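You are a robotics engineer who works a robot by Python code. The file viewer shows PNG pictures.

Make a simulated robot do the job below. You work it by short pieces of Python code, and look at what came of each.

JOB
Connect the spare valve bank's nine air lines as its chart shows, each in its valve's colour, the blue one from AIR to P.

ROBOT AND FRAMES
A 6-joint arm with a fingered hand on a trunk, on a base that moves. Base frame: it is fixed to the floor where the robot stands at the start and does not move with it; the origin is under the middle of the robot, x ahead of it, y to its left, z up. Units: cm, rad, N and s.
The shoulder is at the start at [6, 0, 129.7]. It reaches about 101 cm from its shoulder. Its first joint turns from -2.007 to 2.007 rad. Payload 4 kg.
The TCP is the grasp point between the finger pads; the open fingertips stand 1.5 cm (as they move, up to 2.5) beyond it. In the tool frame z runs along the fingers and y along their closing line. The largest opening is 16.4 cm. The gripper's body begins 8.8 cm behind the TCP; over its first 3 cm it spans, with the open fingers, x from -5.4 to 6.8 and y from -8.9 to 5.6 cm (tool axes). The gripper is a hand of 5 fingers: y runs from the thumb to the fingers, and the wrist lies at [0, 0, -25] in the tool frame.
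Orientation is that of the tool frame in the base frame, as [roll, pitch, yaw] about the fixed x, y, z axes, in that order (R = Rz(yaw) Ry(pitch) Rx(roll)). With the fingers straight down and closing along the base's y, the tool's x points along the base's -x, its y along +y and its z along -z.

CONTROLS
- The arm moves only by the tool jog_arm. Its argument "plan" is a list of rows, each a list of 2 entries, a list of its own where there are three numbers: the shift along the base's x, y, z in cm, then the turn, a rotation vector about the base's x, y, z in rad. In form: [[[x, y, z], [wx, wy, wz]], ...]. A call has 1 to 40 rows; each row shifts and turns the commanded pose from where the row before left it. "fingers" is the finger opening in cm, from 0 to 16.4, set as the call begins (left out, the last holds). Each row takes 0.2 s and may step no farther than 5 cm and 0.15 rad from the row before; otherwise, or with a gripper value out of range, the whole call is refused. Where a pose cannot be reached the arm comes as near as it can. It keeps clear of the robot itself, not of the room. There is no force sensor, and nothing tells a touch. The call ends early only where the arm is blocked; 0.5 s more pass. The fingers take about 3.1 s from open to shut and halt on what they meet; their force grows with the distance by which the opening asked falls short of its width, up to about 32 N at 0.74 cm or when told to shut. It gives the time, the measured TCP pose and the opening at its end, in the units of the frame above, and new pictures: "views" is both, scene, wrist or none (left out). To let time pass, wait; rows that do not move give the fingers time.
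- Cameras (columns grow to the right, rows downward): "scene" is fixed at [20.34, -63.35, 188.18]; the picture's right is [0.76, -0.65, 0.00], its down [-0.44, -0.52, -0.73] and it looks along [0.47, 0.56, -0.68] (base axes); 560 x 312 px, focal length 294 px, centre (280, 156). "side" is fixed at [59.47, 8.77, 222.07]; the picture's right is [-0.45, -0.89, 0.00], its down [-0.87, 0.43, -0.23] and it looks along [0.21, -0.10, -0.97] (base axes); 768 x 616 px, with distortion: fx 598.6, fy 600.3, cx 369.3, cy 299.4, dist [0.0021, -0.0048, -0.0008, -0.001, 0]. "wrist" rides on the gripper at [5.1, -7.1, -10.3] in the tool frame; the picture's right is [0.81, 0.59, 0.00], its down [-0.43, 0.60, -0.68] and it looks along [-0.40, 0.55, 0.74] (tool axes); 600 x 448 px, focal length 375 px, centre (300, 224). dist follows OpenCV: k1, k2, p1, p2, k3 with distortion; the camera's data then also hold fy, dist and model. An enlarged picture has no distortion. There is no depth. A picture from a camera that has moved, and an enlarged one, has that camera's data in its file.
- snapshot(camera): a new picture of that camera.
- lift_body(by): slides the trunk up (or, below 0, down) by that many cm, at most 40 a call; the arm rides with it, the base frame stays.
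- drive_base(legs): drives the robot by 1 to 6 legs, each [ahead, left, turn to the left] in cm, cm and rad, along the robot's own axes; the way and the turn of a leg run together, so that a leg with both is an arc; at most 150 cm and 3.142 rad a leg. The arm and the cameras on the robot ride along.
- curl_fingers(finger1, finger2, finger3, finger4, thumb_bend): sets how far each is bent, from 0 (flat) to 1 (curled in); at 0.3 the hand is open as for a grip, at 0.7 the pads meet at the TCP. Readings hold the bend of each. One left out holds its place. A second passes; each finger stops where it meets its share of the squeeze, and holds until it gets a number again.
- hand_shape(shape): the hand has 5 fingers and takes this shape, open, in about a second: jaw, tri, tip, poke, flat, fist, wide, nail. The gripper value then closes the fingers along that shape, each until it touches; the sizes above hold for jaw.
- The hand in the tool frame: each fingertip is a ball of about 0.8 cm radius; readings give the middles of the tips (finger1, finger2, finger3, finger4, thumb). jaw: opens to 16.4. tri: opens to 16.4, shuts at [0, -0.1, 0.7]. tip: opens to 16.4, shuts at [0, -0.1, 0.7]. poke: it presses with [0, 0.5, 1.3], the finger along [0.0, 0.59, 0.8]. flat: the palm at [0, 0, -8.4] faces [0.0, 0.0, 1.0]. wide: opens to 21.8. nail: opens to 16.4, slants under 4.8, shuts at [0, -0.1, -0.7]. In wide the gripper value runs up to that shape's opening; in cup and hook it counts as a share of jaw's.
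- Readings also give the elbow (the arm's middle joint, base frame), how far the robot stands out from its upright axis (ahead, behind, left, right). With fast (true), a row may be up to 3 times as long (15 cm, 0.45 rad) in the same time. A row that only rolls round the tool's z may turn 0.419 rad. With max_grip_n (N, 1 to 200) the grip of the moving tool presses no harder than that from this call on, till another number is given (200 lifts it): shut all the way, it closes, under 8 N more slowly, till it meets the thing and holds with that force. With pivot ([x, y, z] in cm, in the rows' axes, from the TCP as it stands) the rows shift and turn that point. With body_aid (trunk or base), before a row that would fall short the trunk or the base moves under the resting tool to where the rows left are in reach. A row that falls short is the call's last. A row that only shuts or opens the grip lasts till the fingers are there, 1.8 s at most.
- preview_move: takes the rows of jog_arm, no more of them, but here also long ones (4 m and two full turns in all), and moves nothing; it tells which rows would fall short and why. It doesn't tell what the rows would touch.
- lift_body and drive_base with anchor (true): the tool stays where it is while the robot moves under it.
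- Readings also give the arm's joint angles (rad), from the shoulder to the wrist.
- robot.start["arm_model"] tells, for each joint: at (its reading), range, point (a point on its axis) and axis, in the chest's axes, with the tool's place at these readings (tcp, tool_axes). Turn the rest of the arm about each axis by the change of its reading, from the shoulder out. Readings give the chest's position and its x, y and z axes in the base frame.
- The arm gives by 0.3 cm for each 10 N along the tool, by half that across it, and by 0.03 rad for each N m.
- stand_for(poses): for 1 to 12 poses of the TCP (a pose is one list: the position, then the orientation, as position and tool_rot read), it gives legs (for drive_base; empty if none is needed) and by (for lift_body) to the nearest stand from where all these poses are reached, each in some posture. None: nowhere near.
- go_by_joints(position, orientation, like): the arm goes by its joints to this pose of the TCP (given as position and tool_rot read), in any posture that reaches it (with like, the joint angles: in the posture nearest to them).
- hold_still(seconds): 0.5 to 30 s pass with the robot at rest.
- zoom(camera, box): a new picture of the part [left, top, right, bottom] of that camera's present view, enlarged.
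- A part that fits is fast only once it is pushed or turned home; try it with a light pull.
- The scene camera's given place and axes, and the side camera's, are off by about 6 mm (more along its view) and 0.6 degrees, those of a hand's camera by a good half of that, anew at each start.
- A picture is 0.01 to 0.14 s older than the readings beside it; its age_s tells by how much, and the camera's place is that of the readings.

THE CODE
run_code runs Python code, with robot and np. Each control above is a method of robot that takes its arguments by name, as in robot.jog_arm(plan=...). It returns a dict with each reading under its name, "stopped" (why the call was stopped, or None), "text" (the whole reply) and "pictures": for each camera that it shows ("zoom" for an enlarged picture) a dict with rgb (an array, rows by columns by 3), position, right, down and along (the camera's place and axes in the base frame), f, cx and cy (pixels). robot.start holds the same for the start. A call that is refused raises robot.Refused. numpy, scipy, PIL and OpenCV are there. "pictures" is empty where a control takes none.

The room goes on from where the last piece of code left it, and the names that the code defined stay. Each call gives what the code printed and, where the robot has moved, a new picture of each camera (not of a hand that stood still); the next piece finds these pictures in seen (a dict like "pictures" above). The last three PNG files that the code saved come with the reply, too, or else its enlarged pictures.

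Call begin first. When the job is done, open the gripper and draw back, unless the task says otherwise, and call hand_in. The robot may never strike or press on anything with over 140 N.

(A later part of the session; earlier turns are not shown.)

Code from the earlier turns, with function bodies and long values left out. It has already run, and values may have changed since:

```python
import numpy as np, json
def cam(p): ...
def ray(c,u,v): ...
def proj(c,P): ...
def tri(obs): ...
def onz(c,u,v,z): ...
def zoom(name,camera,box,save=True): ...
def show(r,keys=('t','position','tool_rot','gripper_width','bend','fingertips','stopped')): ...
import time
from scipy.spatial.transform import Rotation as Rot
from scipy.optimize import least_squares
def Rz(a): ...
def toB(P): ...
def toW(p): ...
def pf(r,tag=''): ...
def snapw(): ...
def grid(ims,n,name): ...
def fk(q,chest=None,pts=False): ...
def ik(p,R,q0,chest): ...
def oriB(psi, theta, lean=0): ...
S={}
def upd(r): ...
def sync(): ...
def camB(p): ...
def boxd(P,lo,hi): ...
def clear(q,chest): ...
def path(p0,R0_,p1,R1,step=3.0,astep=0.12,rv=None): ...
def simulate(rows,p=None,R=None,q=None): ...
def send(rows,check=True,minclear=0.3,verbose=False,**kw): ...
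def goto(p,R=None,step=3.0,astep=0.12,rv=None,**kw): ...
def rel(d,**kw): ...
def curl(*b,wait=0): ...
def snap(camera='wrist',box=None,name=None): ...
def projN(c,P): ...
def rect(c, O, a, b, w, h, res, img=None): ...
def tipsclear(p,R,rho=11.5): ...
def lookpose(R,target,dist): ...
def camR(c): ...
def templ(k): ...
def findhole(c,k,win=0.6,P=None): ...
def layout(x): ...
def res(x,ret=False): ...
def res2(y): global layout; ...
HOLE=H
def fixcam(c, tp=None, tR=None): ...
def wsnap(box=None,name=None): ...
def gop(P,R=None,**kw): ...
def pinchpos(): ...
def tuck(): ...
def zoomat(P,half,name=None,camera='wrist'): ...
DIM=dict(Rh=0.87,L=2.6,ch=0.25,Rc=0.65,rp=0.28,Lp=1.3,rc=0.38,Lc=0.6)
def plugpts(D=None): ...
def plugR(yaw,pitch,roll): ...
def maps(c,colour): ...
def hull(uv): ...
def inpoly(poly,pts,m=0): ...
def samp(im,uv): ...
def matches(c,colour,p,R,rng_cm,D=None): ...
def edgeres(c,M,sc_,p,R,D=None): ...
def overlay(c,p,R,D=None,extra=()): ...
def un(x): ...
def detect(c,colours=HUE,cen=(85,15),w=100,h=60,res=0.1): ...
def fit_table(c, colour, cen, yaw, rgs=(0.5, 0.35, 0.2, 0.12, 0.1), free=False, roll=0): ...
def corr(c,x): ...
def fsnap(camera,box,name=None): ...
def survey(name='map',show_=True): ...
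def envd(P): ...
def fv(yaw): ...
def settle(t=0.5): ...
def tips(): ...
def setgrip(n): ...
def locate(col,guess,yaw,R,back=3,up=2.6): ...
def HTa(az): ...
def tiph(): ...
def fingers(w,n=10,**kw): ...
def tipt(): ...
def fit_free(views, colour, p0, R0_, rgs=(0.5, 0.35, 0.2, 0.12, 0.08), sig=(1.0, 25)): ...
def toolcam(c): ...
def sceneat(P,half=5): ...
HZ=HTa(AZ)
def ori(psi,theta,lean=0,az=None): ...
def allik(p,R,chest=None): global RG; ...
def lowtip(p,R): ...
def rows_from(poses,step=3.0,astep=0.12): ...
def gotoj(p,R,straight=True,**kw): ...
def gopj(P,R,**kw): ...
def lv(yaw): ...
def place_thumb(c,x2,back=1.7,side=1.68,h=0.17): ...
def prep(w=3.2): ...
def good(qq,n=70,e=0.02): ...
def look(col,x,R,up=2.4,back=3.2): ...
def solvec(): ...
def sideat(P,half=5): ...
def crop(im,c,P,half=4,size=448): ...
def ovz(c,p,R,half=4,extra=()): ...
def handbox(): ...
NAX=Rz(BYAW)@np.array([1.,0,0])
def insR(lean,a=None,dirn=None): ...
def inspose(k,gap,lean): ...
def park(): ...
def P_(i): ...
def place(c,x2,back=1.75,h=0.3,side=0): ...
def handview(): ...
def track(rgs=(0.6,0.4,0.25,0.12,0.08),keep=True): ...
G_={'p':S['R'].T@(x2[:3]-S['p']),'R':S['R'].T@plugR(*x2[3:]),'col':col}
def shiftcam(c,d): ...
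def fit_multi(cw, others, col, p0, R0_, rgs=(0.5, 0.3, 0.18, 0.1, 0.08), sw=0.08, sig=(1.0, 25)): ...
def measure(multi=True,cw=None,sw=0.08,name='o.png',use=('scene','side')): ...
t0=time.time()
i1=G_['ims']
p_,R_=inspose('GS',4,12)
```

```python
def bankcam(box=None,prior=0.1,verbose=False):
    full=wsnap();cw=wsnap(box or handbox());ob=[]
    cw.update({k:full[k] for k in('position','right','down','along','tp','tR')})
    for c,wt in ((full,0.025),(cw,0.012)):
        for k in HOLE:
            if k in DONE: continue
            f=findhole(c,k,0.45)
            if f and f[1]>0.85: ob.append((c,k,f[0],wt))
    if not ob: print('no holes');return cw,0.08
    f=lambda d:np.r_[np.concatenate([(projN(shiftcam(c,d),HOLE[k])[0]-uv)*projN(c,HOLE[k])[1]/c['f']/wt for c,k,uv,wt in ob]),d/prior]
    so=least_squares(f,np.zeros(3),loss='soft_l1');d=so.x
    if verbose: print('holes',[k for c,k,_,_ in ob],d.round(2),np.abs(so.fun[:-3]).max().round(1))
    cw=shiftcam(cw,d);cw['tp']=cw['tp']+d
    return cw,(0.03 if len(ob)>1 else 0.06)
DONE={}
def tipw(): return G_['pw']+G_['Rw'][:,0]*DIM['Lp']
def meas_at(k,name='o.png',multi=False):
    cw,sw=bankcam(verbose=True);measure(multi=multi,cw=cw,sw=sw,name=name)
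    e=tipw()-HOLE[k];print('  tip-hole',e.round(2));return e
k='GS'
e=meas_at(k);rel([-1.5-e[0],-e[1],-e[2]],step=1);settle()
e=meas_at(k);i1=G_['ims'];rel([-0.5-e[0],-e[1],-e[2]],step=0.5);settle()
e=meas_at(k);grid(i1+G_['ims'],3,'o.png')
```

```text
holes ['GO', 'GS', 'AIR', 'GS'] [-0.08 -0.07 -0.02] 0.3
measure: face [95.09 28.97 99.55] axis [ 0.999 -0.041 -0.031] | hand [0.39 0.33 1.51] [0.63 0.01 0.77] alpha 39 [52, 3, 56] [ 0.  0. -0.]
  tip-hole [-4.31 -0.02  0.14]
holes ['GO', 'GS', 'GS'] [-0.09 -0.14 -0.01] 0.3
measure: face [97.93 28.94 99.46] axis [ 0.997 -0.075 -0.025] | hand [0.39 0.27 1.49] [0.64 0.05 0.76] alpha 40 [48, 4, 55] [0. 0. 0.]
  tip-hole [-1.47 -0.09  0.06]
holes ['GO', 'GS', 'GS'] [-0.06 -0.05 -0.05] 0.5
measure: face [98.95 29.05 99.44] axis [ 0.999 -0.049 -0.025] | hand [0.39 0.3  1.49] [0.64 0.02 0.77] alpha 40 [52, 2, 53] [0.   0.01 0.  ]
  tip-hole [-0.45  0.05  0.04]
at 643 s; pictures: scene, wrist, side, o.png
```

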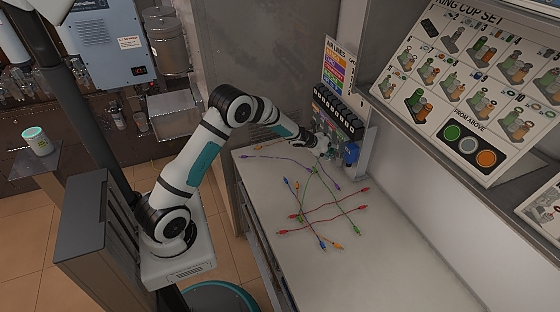

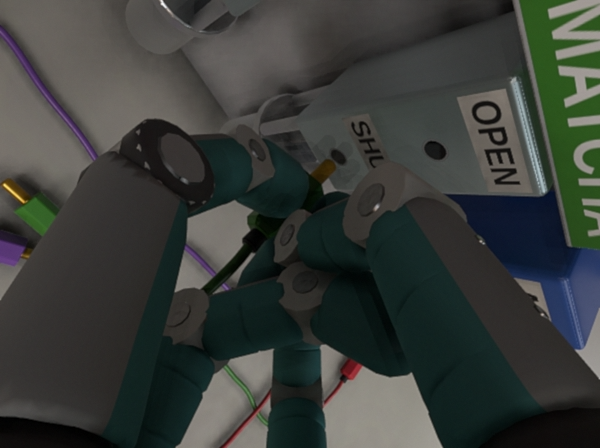

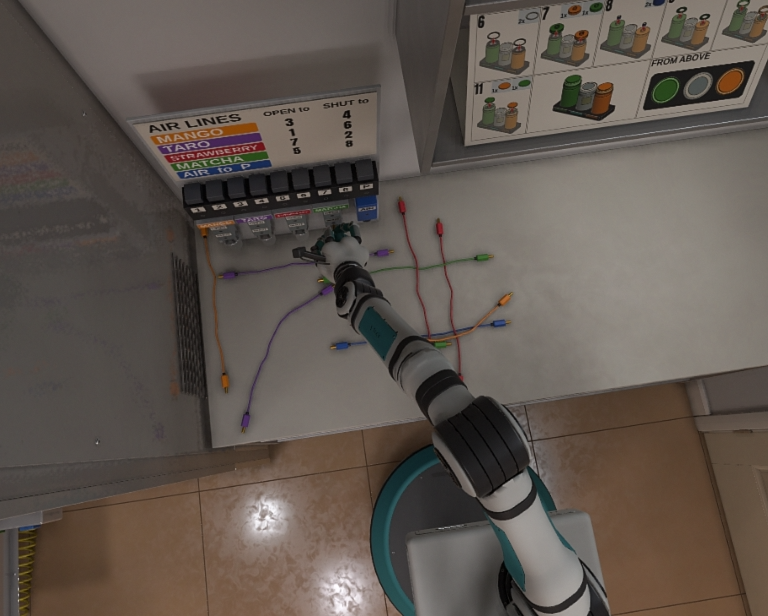

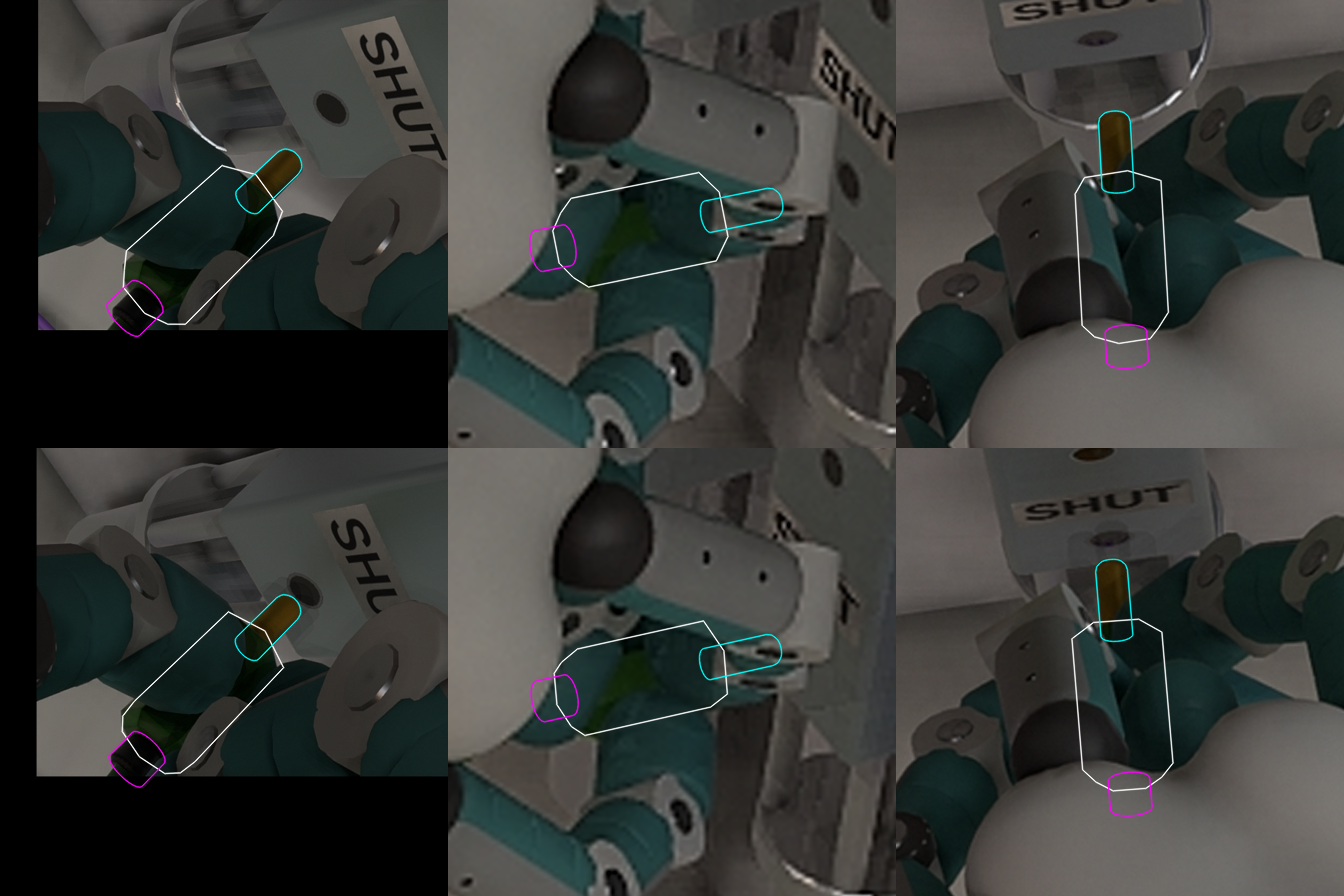

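```python
def turn_about(P,rv,shift=(0,0,0),**kw):
    Rm=Rot.from_rotvec(rv).as_matrix();P=np.array(P)+(S['cp']-S['p'])*0
    return goto(P+Rm@(S['cp']-P)+np.array(shift),Rm@S['cR'],**kw)
turn_about(tipw(),np.cross(G_['Rw'][:,0],NAX)*0.8,shift=[0,-e[1],-e[2]]);settle()
e=meas_at(k,None);rel([0.2,-e[1],-e[2]]);ims=[]
def quick(k):
    cw=wsnap(handbox());p=cw['tp']+cw['tR']@G_['p'];R=cw['tR']@G_['R']
    print('  expected tip-hole',(p+R[:,0]*1.4-HOLE[k]).round(2),'dev',(cw['tp']-S['cp']).round(2),tiph())
    ims.append(np.vstack([np.clip(ovz(cw,p,R)*1.7,0,255).astype('u1'),np.clip(ovz(sideat(p,3),p,R)*1.7,0,255).astype('u1')]))
for i in range(4):
    rel([0.4,0,0],step=0.2);settle();quick(k)
grid(ims,4,'o.png')
```

```text
holes ['GO', 'GS', 'GS'] [-0.08 -0.02 -0.04] 0.3
measure: face [98.98 28.99 99.36] axis [ 1.    -0.005 -0.012] | hand [0.4  0.28 1.45] [0.63 0.02 0.77] alpha 39 [54, 3, 56] [ 0.  0. -0.]
  tip-hole [-0.42  0.05 -0.02]
  expected tip-hole [0.25 0.08 0.03] dev [-0.05  0.02  0.03] f1[-1.22, 0.92, -2.66] f2[0.81, 0.8, -0.28] f3[-0.6, 1.61, -0.2] f4[2.22, 0.04, -5.26] th[-0.26, -0.87, -0.12]
  expected tip-hole [ 0.57  0.11 -0.01] dev [-0.13  0.05 -0.01] f1[-1.22, 0.92, -2.66] f2[0.81, 0.8, -0.28] f3[-0.6, 1.61, -0.2] f4[2.22, 0.04, -5.26] th[-0.28, -0.74, -0.15]
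  expected tip-hole [ 0.93  0.07 -0.  ] dev [-0.16  0.    0.01] f1[-1.22, 0.92, -2.66] f2[0.81, 0.8, -0.28] f3[-0.49, 1.55, -0.19] f4[2.22, 0.04, -5.26] th[-0.18, -0.75, -0.13]
  expected tip-hole [ 1.3   0.1  -0.02] dev [-0.19  0.03 -0.01] f1[-1.22, 0.92, -2.66] f2[0.88, 0.74, -0.32] f3[-0.66, 1.49, -0.22] f4[2.22, 0.04, -5.26] th[-0.27, -0.82, -0.09]
at 650 s; pictures: scene, wrist, side, o.png
```

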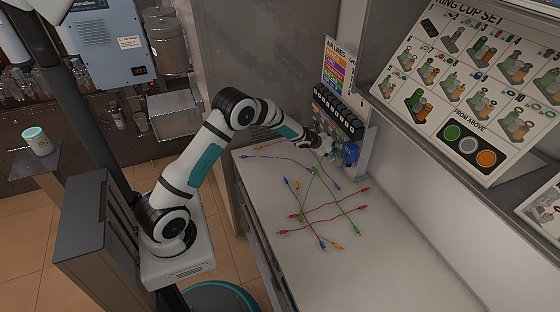

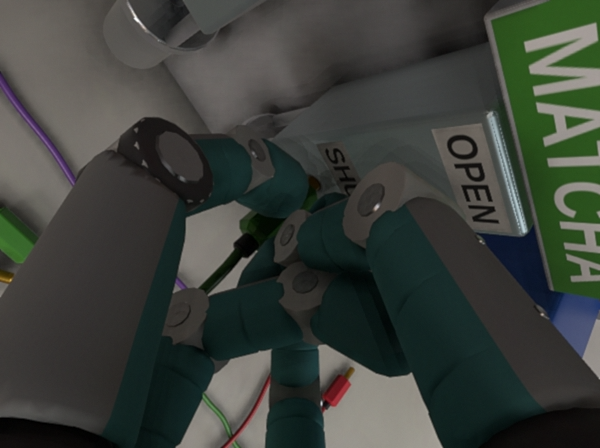

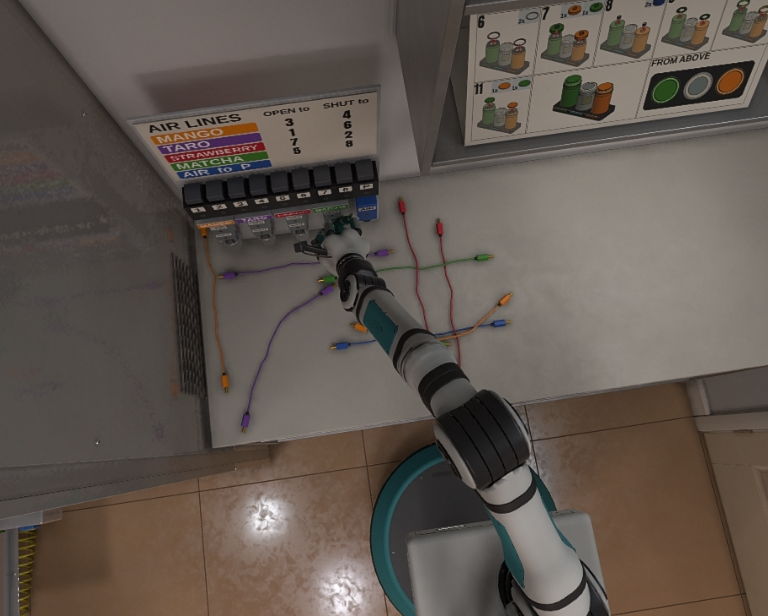

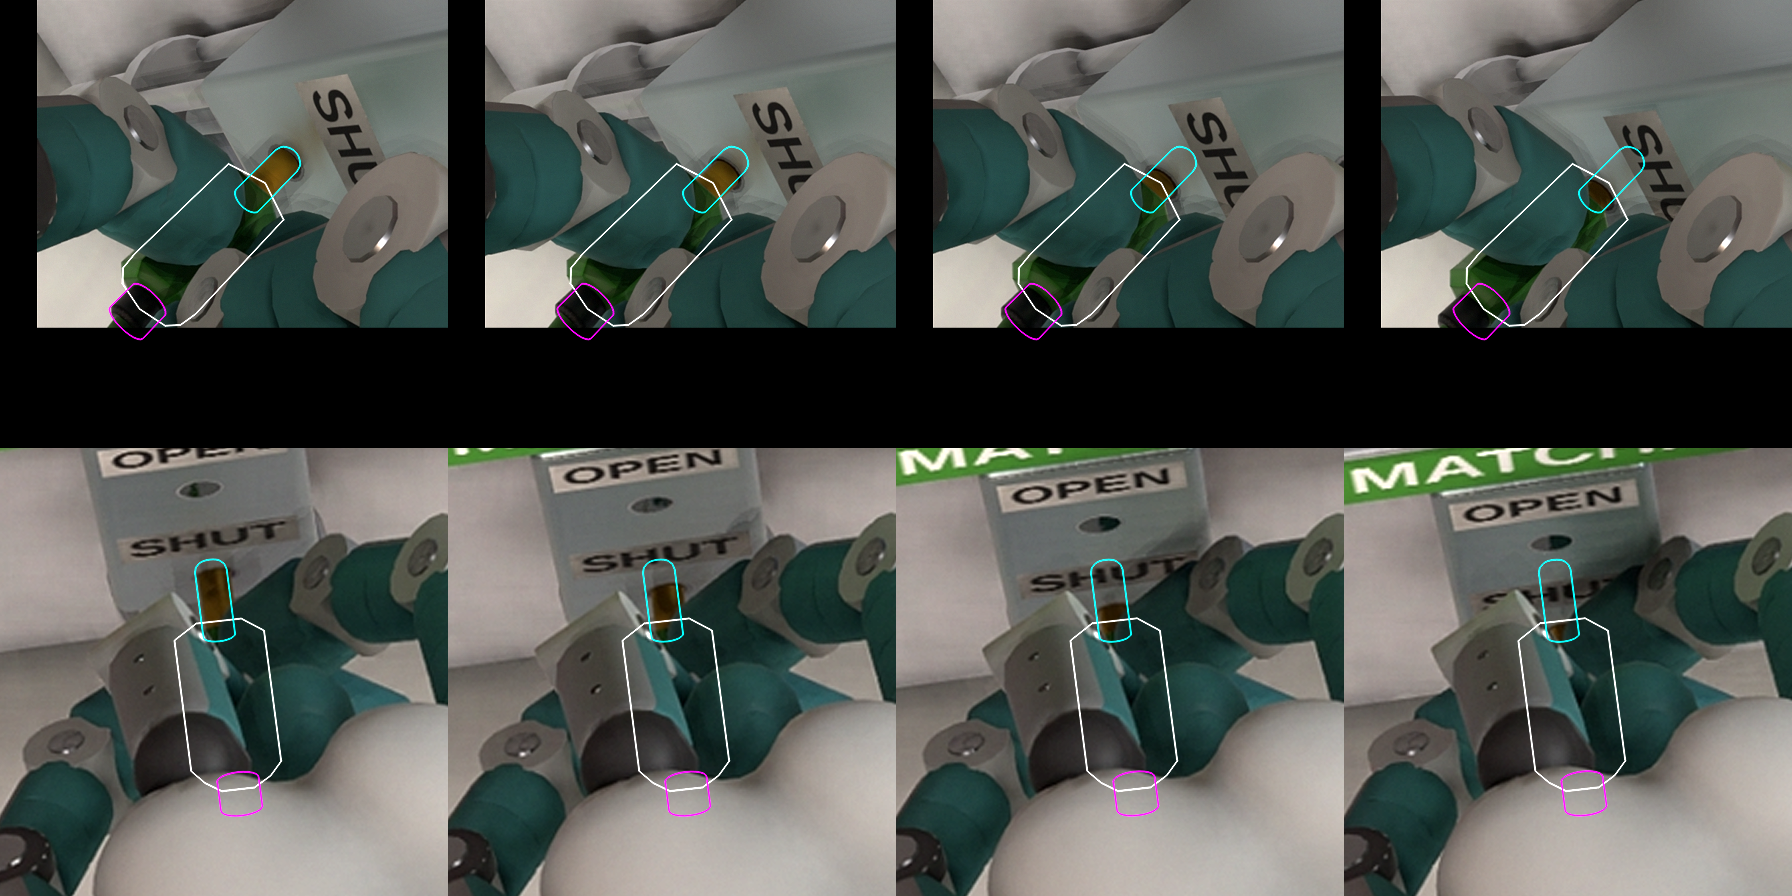

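```python
ims=[]
def quick(k):
    cw=wsnap([205,110,425,274]);p=HOLE[k];R=cw['tR']@G_['R'];R=Rot.from_rotvec(np.cross(R[:,0],NAX)).as_matrix()@R
    pe=cw['tp']+cw['tR']@G_['p']
    print('  hand depth',(pe+R[:,0]*1.4-HOLE[k]).round(2),'dev',(cw['tp']-S['cp']).round(2),tiph())
    ims.append(np.vstack([np.clip(ovz(cw,p,R)*1.7,0,255).astype('u1'),np.clip(ovz(sideat(p,3),p,R)*1.7,0,255).astype('u1')]))
quick(k)
setgrip(28);curl(None,None,0.8,None,0.8,wait=1);quick(k)
for i in range(2):
    rel([0.25,0,0],step=0.15);settle();quick(k)
grid(ims,4,'o.png')
```

```text
hand depth [1.3  0.11 0.  ] dev [-0.19  0.03 -0.01] f1[-1.22, 0.92, -2.66] f2[0.88, 0.74, -0.32] f3[-0.66, 1.49, -0.22] f4[2.22, 0.04, -5.26] th[-0.27, -0.82, -0.09]
  hand depth [1.08 0.29 0.22] dev [-0.41  0.21  0.2 ] f1[-1.11, 0.9, -2.81] f2[0.8, 0.79, -0.19] f3[-0.47, 1.87, 0.17] f4[2.22, 0.04, -5.26] th[-0.1, -0.38, 0.2]
at [ 99.12  29.38 100.25] dev [-0.65  0.28  0.2 ] [-0.001  0.005  0.004] q [-0.41  0.81  0.    1.6  -2.39  0.21 -2.18] None
  hand depth [1.1  0.3  0.21] dev [-0.65  0.21  0.19] f1[-1.11, 0.9, -2.81] f2[0.8, 0.79, -0.19] f3[-0.47, 1.87, 0.17] f4[2.22, 0.04, -5.26] th[-0.15, -0.26, 0.19]
at [ 99.29  29.35 100.19] dev [-0.74  0.25  0.14] [0.001 0.006 0.006] q [-0.41  0.81  0.    1.59 -2.38  0.2  -2.2 ] None
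  hand depth [1.24 0.35 0.23] dev [-0.75  0.27  0.22] f1[-1.11, 0.9, -2.81] f2[0.84, 0.76, -0.19] f3[-0.47, 1.87, 0.17] f4[2.22, 0.04, -5.26] th[-0.17, -0.42, 0.23]
at 655 s; pictures: scene, wrist, side, o.png
```

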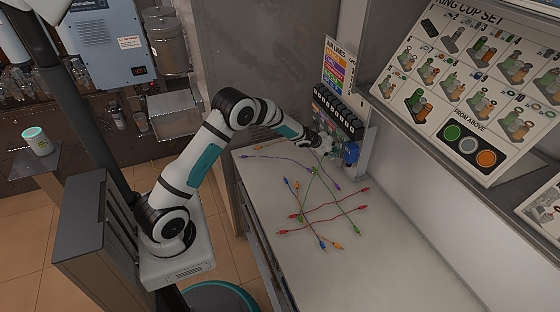

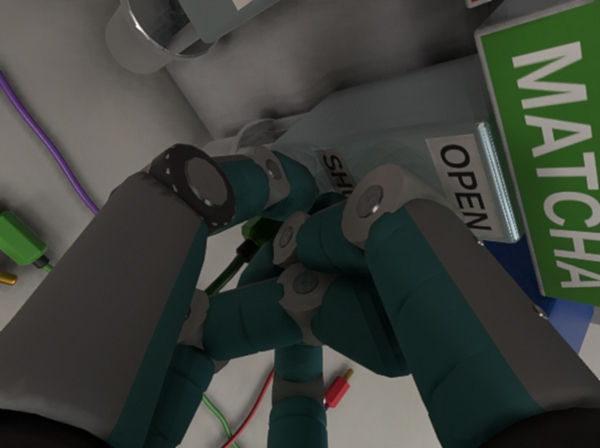

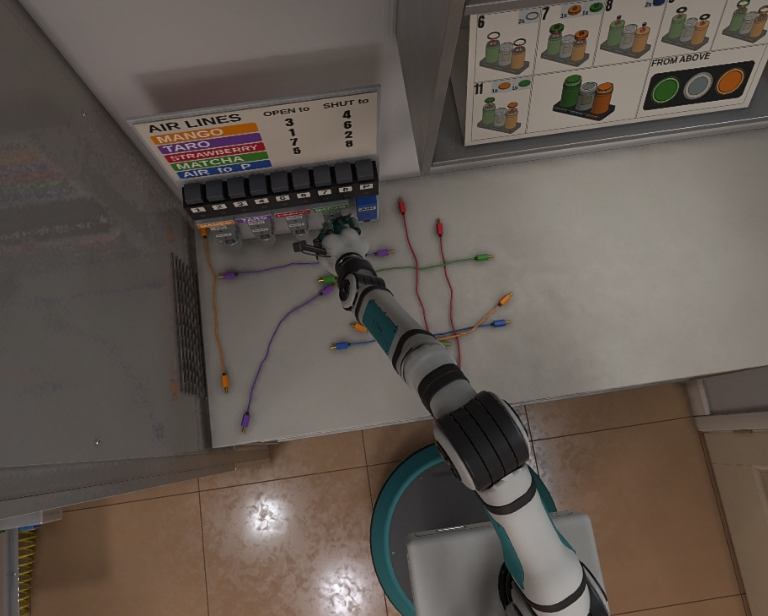

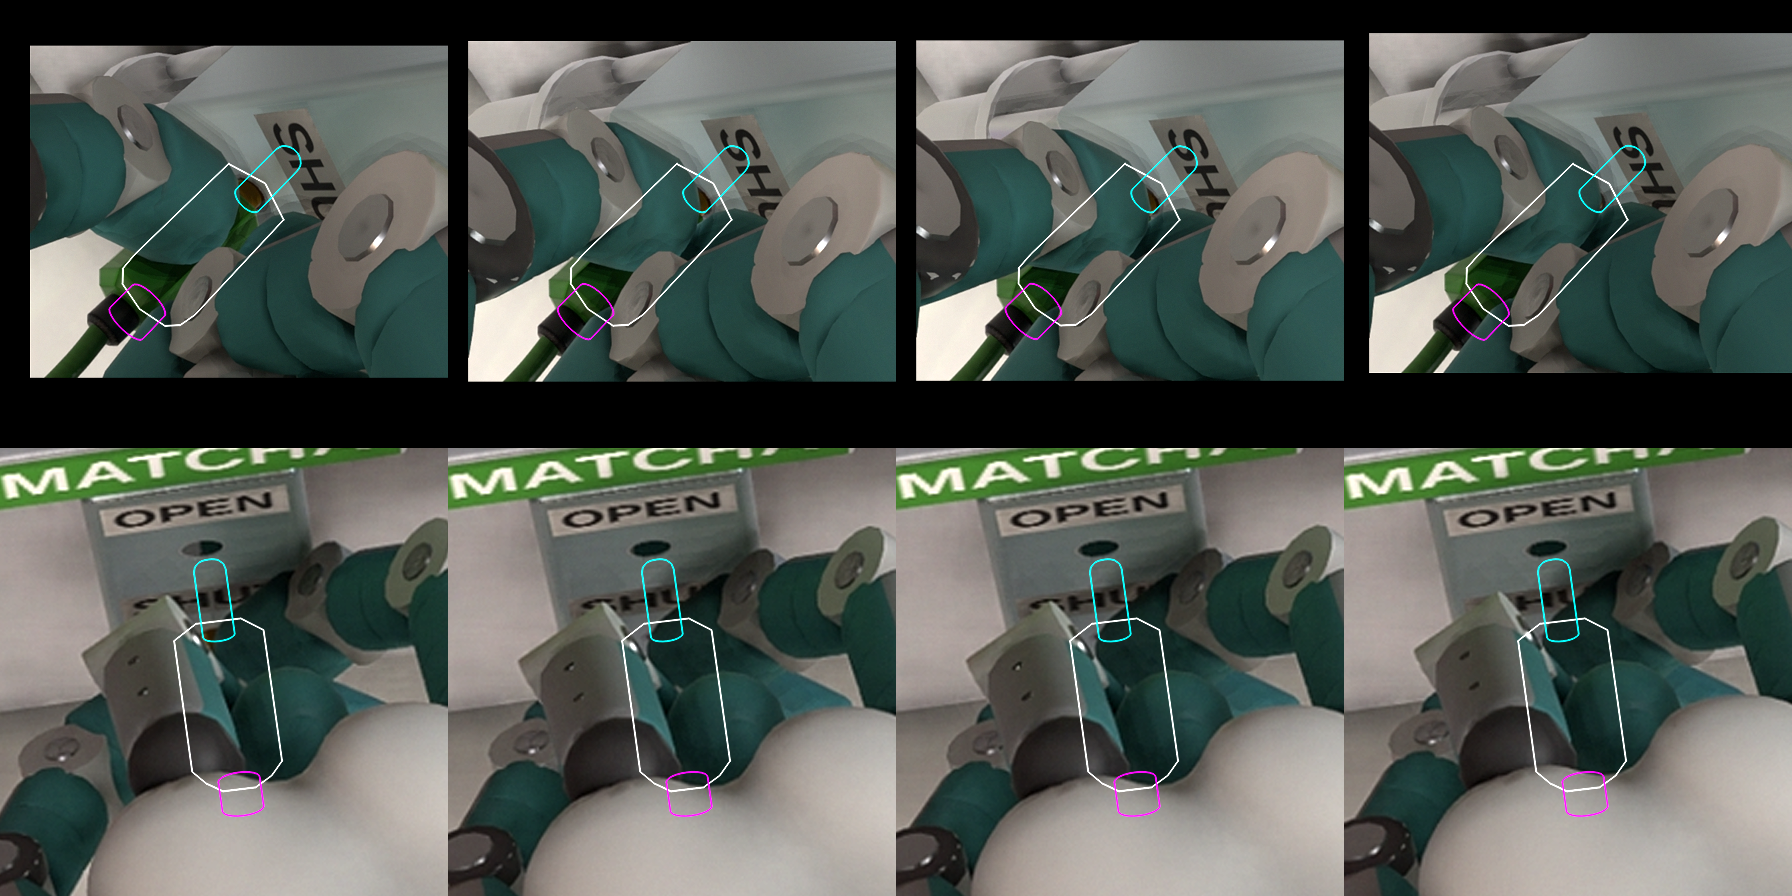

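```python
rel([-0.55,0,0],step=0.3);setgrip(10)
curl(None,0.6,0.6,None,0.6,wait=0.5);print(tiph(),(S['p']-S['cp']).round(2))
rel([-2,0,2],step=0.7);rel([-3,-1,3]);settle();print(tiph())
def seat(k,col,name='o.png',use=('wrist','scene','side')):
    p0=HOLE[k]-0.2*NAX;cs=[]
    for u in use: cs.append(zoomat(p0-NAX*1.3,3) if u=='wrist' else sceneat(p0,3) if u=='scene' else sideat(p0,3))
    return cs
cs=seat(k,'green')
c=cs[2];best=[]
for roll in (0,20,40):
    p,Rp,qq=fit_free(cs[1:],'green',HOLE[k]-0.2*NAX,plugR(0,0,roll),rgs=(0.4,0.25,0.15,0.1),sig=(0.5,10));best.append((qq[1],p,Rp,qq))
best.sort(key=lambda b:b[0]);_,p,Rp,qq=best[0];print((p-HOLE[k]).round(2),Rp[:,0].round(3),qq)
grid([np.clip(ovz(c,p,Rp)*1.5,0,255).astype('u1') for c in cs],3,'o.png')
```

```text
f1[-1.16, 0.93, -2.72] f2[1.29, 1.08, -0.19] f3[-0.88, 2.8, 0.39] f4[2.22, 0.04, -5.26] th[-0.83, -2.48, 0.52] [-0.26  0.12  0.1 ]
f1[-1.16, 0.93, -2.72] f2[2.37, 1.62, 0.56] f3[-0.92, 2.72, 0.55] f4[2.22, 0.04, -5.26] th[-0.87, -2.66, 0.66]
[-0.43 -0.04 -0.14] [0.999 0.033 0.02 ] ([71, 78], 0.012)
at 661 s; pictures: scene, wrist, side, o.png
```

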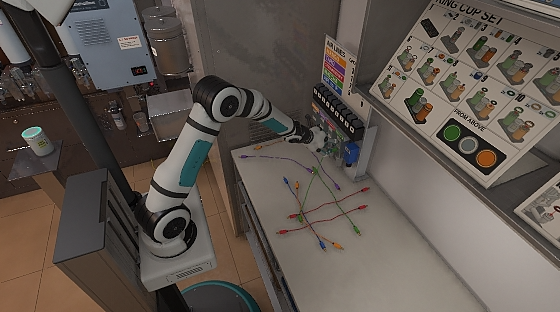

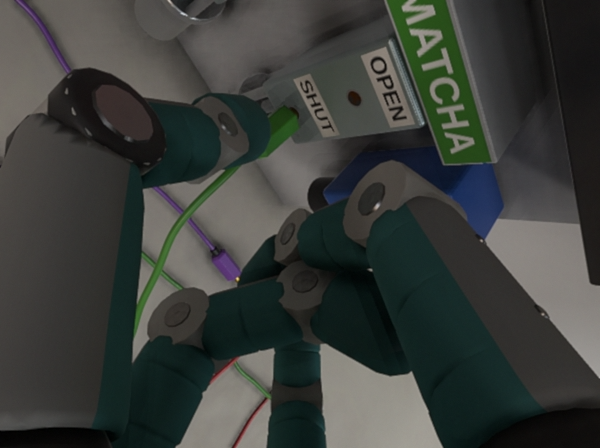

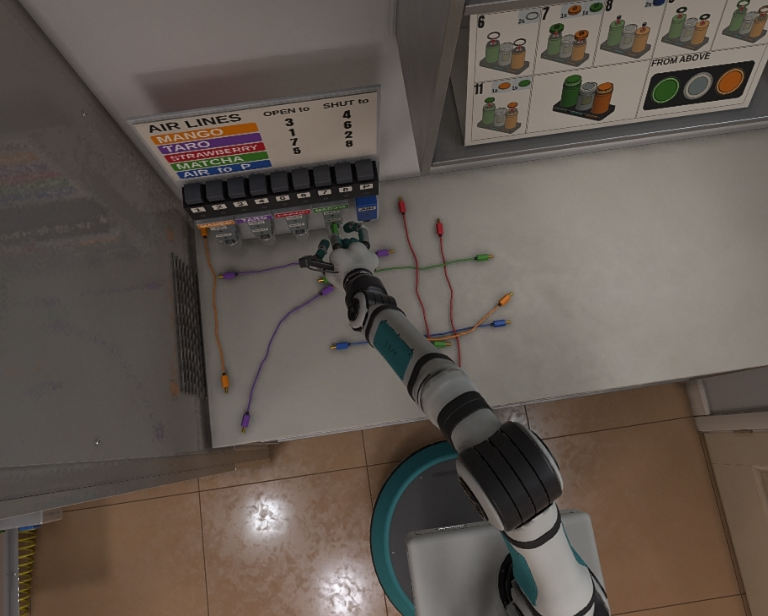

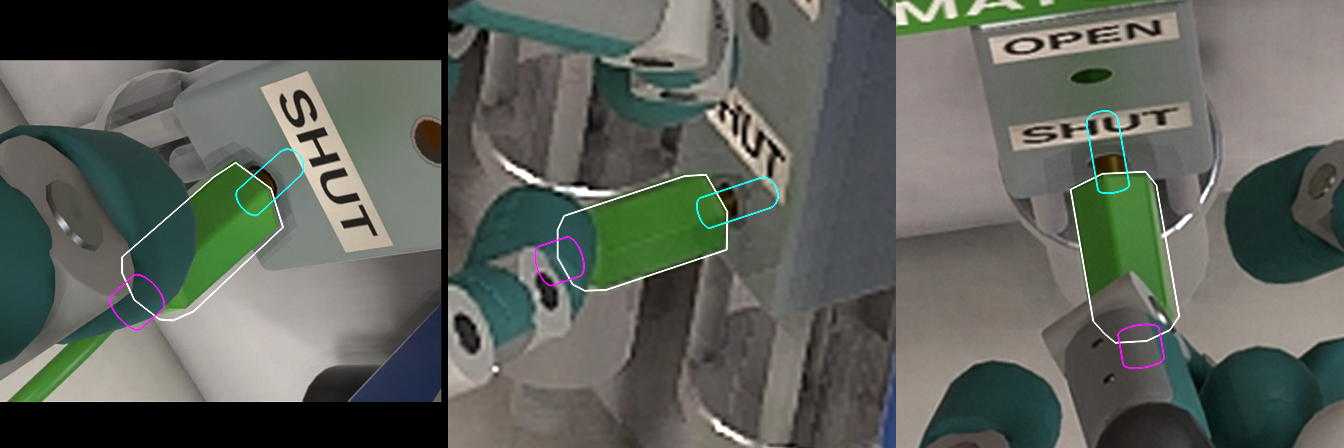

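```python
PJ=HZ@np.array([-0.35,0,0.68])
def goj(P,R=None,j=False,**kw):
    R=S['cR'] if R is None else R
    return (gotoj if j else goto)(np.array(P,float)-R@PJ,R,**kw)
for th in (60,70):
  for ln in (0,10,20):
    R=ori(0,th,ln);q,q2,e=allik(HOLE[k]-NAX*4-R@PJ,R);print(th,ln,q.round(2),clear(q,S['chest']))
R=ori(0,68,0)
goj(HOLE[k]+[-6.5,0,4.5],R,j=True,verbose=True)
goj(HOLE[k]+[-5.0,0,2.5]);settle();cw,sw=bankcam(verbose=True)
d=HOLE[k]+[-4.9,0,-0.15]-(cw['tp']+cw['tR']@PJ);print(d)
rel(d,step=0.7);setgrip(10);curl(None,None,0.69,None,0.69,wait=1);print(tiph(),tips()[[2,4]].round(2).tolist())
def seatview(k,col):
    cs=seat(k,col);p=HOLE[k];Rp=plugR(0,0,0)
    return np.vstack([np.clip(ovz(c,p,Rp)*1.6,0,255).astype('u1') for c in cs[::2]])
ims=[seatview(k,'green')];grid(ims,4,'o.png')
```

```text
60 0 [-0.51  0.81  0.    1.71 -2.23  0.56 -2.44] (np.float64(8.088615649564655), 'palm', 'bank')
60 10 [-0.48  0.8   0.    1.75 -2.47  0.53 -2.1 ] (np.float64(8.0886283293389), 'palm', 'bank')
60 20 [-0.44  0.79  0.    1.78 -2.72  0.54 -1.74] (np.float64(8.092058432061503), 'palm', 'bank')
70 0 [-0.53  0.87  0.    1.74 -2.41  0.79 -2.25] (np.float64(9.004349431645732), 'palm', 'bank')
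70 10 [-0.51  0.86  0.    1.77 -2.54  0.78 -2.  ] (np.float64(9.004350546693896), 'palm', 'bank')
70 20 [-0.48  0.86  0.    1.79 -2.67  0.79 -1.74] (np.float64(9.00629617139975), 'palm', 'bank')
at [ 93.81  29.06 104.4 ] dev [ 0.01  0.13 -0.04] [ 0.001  0.007 -0.   ] q [-0.55  0.71  0.    1.85 -2.33  0.72 -2.32] None
holes ['GO', 'GO'] [-0.02 -0.04 -0.  ] 0.1
[ 0.171  0.032 -2.636]
f1[-1.16, 0.93, -2.72] f2[2.37, 1.62, 0.56] f3[-0.34, 1.17, 0.7] f4[2.22, 0.04, -5.26] th[-0.1, -0.64, 0.42] [[96.07, 27.88, 99.18], [95.9, 29.69, 99.51]]
at 668 s; pictures: scene, wrist, side, o.png
```

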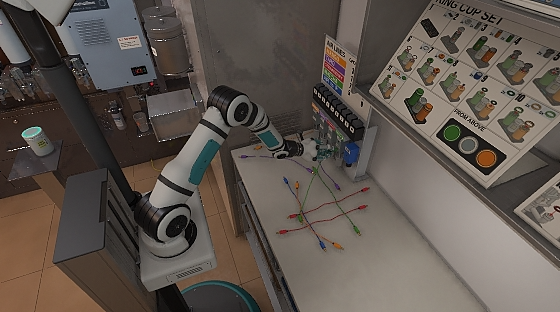

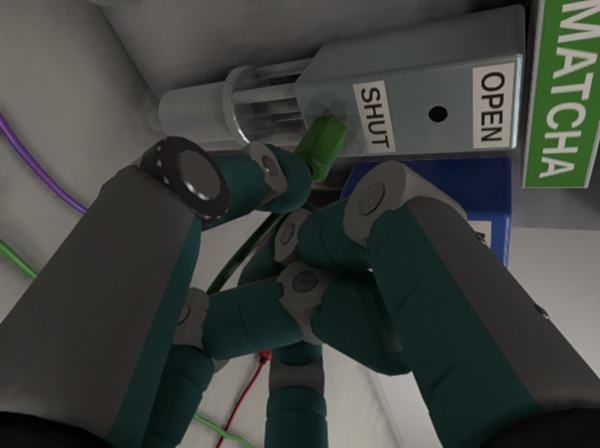

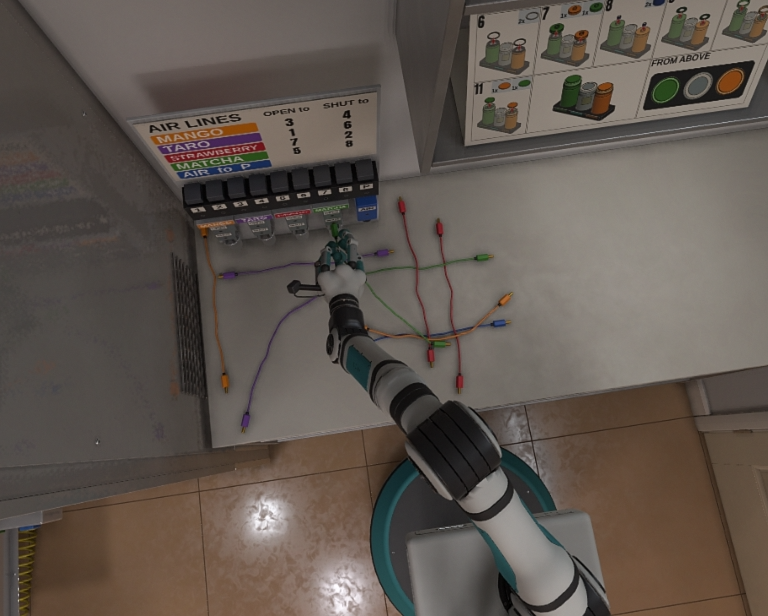

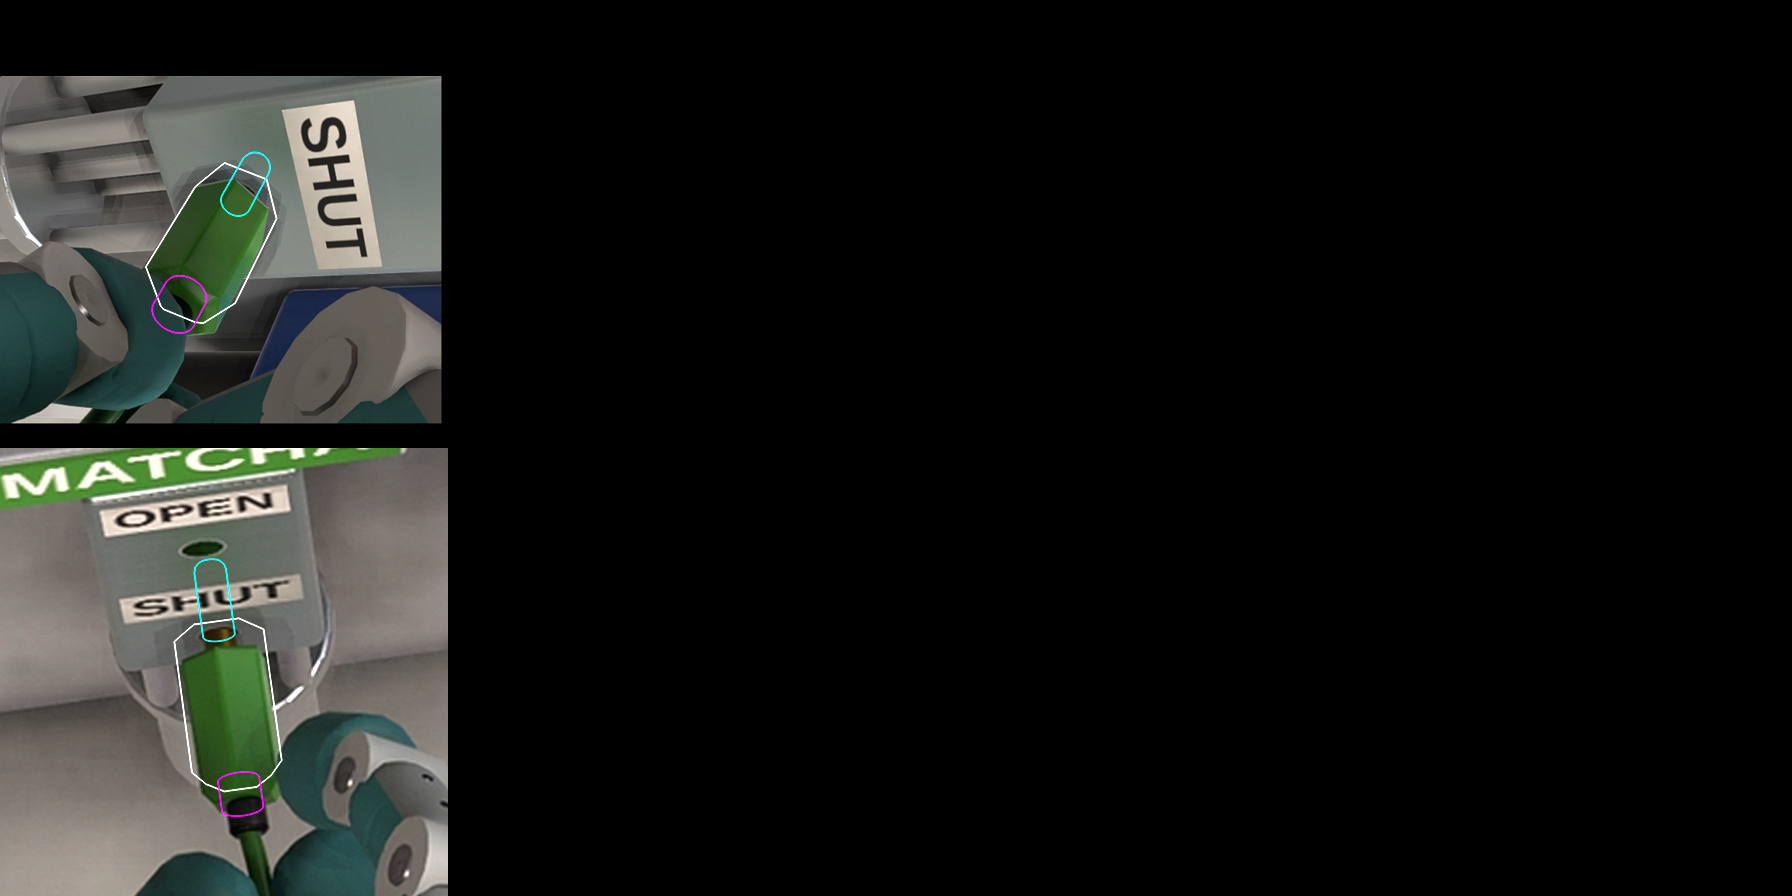

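```python
ROLL={}
def gap(k,col,cs=None,g0=None):
    cs=cs or [sideat(HOLE[k]-1.5*NAX,3)];best=[]
    for roll in ([ROLL[k]] if k in ROLL else [0,20,40]):
      for g in ((0.1,0.45) if g0 is None else (g0,)):
        x=np.array([g,0,0,roll],float)
        un=lambda x:(HOLE[k]-x[0]*NAX+plugR(x[1],x[2],0)[:,0]*(-0.5)+0.5*np.array([1.,0,0]),plugR(x[1],x[2],x[3]))
        for rg in (0.35,0.2,0.1):
            p,R=un(x);Ms=[]
            for c in cs:
                M,s_=matches(c,col,p,R,rg);Ms.append((M[M[:,0]==0],s_))
            f=lambda x:np.concatenate([edgeres(c,M,s_,*un(x))/0.03 for c,(M,s_) in zip(cs,Ms)]+[x[1:3]/1.0,[(x[3]-roll)/10]])
            so=least_squares(f,x,loss='cauchy',f_scale=rg/0.1,max_nfev=25);x=so.x
        best.append((int((np.abs(so.fun[:-3])<1).sum()),x,un(x)))
    best.sort(key=lambda b:-b[0]);n,x,(p,R)=best[0]
    S['gapim']=np.hstack([np.clip(ovz(c,p,R,3)*1.6,0,255).astype('u1') for c in cs])
    return round(x[0],2),n,x[1:].round(1)
rel([0,0.15,-0.1]);setgrip(30);print(gap(k,'green'));ims=[]
for i in range(6):
    rel([0.5 if i<2 else 0.25,0,0],step=0.25);settle();print(i,gap(k,'green'),(S['p']-S['cp']).round(2),tiph());ims.append(S['gapim'])
grid(ims,3,'o.png')
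```

```text
(np.float64(0.21), 57, array([-2.1, 17.3, 33.2]))
0 (np.float64(0.48), 49, array([-2.5,  0.1, 34.3])) [-0.1   0.18  0.05] f1[-1.19, 0.93, -2.8] f2[2.37, 1.62, 0.56] f3[-0.4, 1.11, 0.77] f4[2.22, 0.04, -5.26] th[-0.23, -0.61, 0.58]
1 (np.float64(0.75), 49, array([ -2.5, -22.1,  24.9])) [-0.04 -0.   -0.  ] f1[-1.19, 0.93, -2.8] f2[2.37, 1.62, 0.56] f3[-0.23, 0.98, 0.7] f4[2.22, 0.04, -5.26] th[-0.18, -0.71, 0.18]
2 (np.float64(0.63), 49, array([  2. , -14.5,  30.6])) [-0.34  0.   -0.17] f1[-1.19, 0.93, -2.8] f2[2.37, 1.62, 0.56] f3[-0.61, 0.8, 0.68] f4[2.22, 0.04, -5.26] th[-0.18, -0.42, 0.24]
3 (np.float64(0.53), 50, array([ 3.6,  0. , 32.3])) [-0.26  0.09 -0.04] f1[-1.19, 0.93, -2.8] f2[2.37, 1.62, 0.56] f3[-0.49, 1.28, 0.88] f4[2.22, 0.04, -5.26] th[-0.03, -0.22, -0.07]
4 (np.float64(0.23), 47, array([ 3.1,  0. , 26.4])) [-0.4   0.13 -0.03] f1[-1.19, 0.93, -2.8] f2[2.37, 1.62, 0.56] f3[-0.55, 1.25, 0.84] f4[2.22, 0.04, -5.26] th[-0.11, -0.35, -0.06]
at [96.92 29.17 99.59] dev [-0.55  0.05 -0.11] [-0.003  0.005 -0.001] q [-0.52  0.88  0.    1.7  -2.37  0.73 -2.3 ] None
5 (np.float64(0.49), 49, array([ 2.7,  0.1, 33.6])) [-0.56  0.06 -0.12] f1[-1.19, 0.93, -2.8] f2[2.37, 1.62, 0.56] f3[-0.38, 1.15, 0.7] f4[2.22, 0.04, -5.26] th[-0.11, -0.47, -0.05]
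at 678 s; pictures: scene, wrist, side, o.png
```

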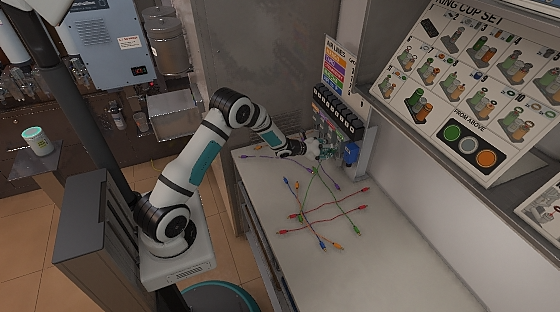

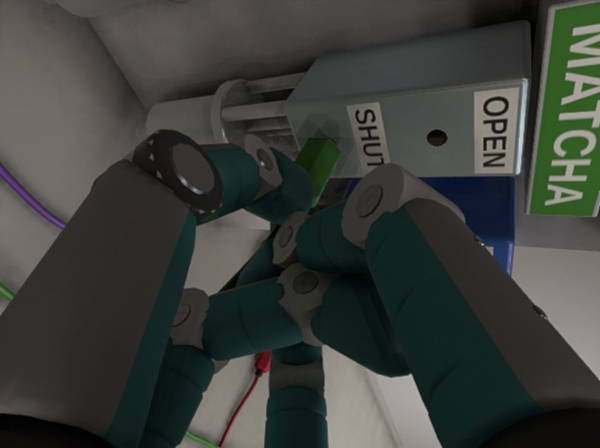

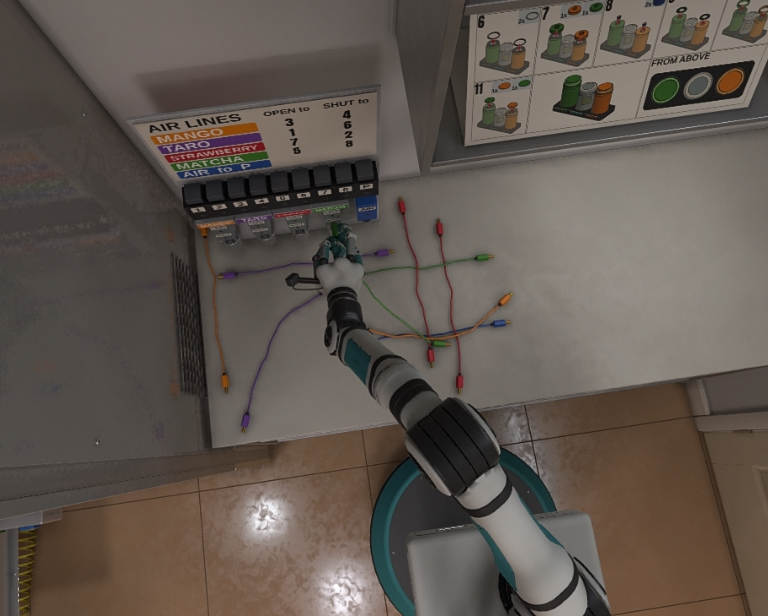

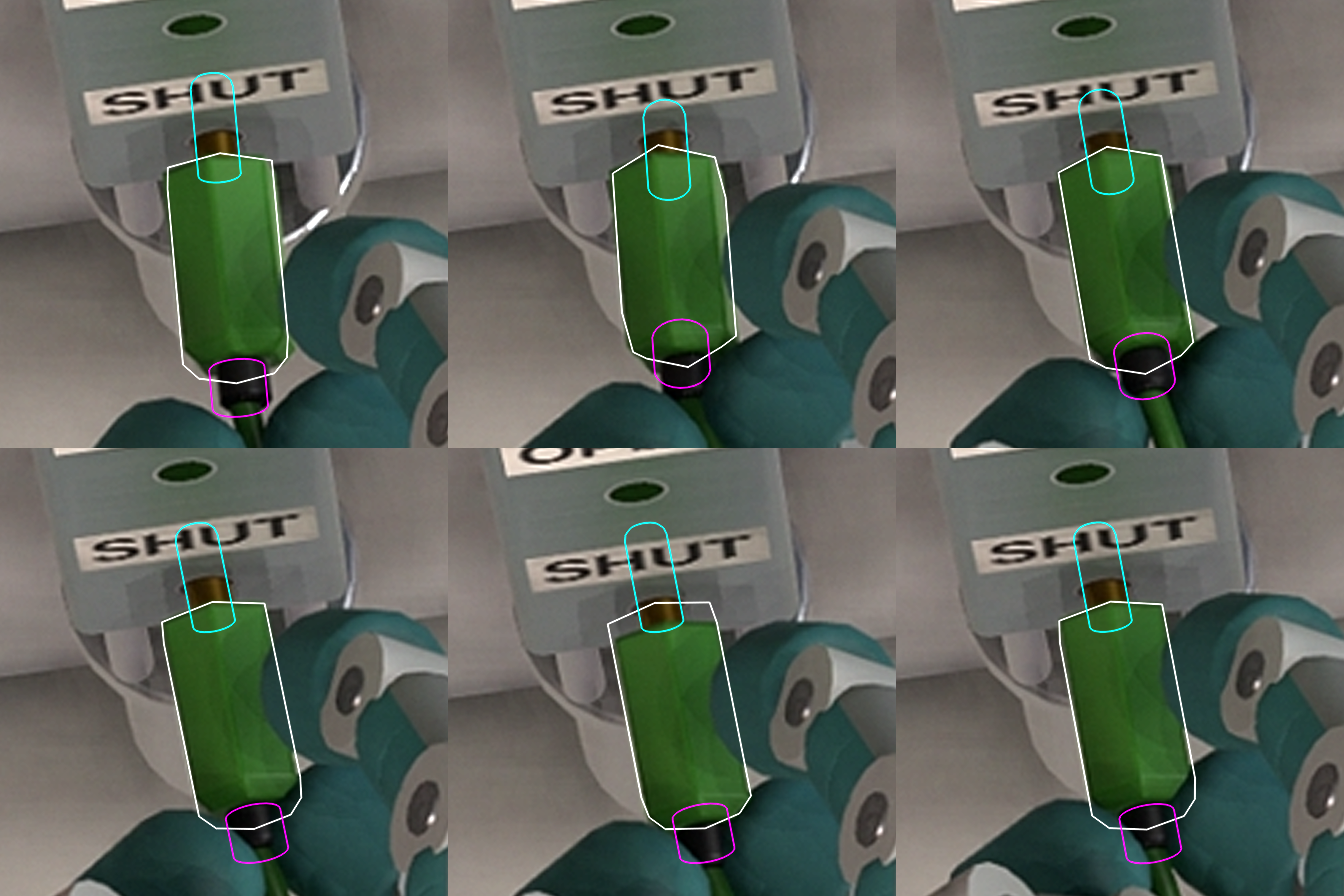

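```python
rel([-1.8,0,0],step=0.5);curl(None,None,0.6,None,0.6,wait=0.5);rel([-1,0,3],step=1);rel([-9,0,6]);settle()
print(gap(k,'green',[sideat(HOLE[k]-1.5*NAX,3),sceneat(HOLE[k]-1.5*NAX,3)]))
assert tipsclear(S['p'],S['R'],12.5)>2.5,tipsclear(S['p'],S['R'],12.5)
setgrip(200);curl(.45,.45,.45,.45,.45,wait=1.5);upd(robot.hand_shape(shape='jaw'))
for w in (2.5,1.2,0):
    r=fingers(w,14);print(w,r['gripper_width'],tipt(),[round(np.hypot(*t[:2]),2) for t in r['fingertips']])
grid([S['gapim'],snap()['rgb']],1,'o.png')
```

```text
(np.float64(0.44), 98, array([ 0.3,  3.1, 19.8]))
2.5 2.46 f1[1.81, -0.6, 0.7] f2[1.23, 1.75, 0.63] f3[-1.17, 1.61, 0.74] f4[-1.92, -0.6, 0.72] th[-0.05, -2.09, 0.73] [np.float64(1.91), np.float64(2.14), np.float64(1.99), np.float64(2.01), np.float64(2.09)]
1.2 1.34 f1[1.31, -0.47, 0.61] f2[0.77, 1.18, 0.64] f3[-0.79, 1.14, 0.62] f4[-1.27, -0.37, 0.6] th[0.02, -1.38, 0.63] [np.float64(1.39), np.float64(1.41), np.float64(1.39), np.float64(1.32), np.float64(1.38)]
0 0.01 f1[0.74, -0.27, 0.71] f2[0.57, 0.5, 1.11] f3[-0.42, 0.64, 1.06] f4[-0.66, -0.34, 1.02] th[0.07, -0.66, 0.73] [np.float64(0.79), np.float64(0.76), np.float64(0.77), np.float64(0.74), np.float64(0.66)]
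at 701 s; pictures: scene, wrist, side, o.png
```

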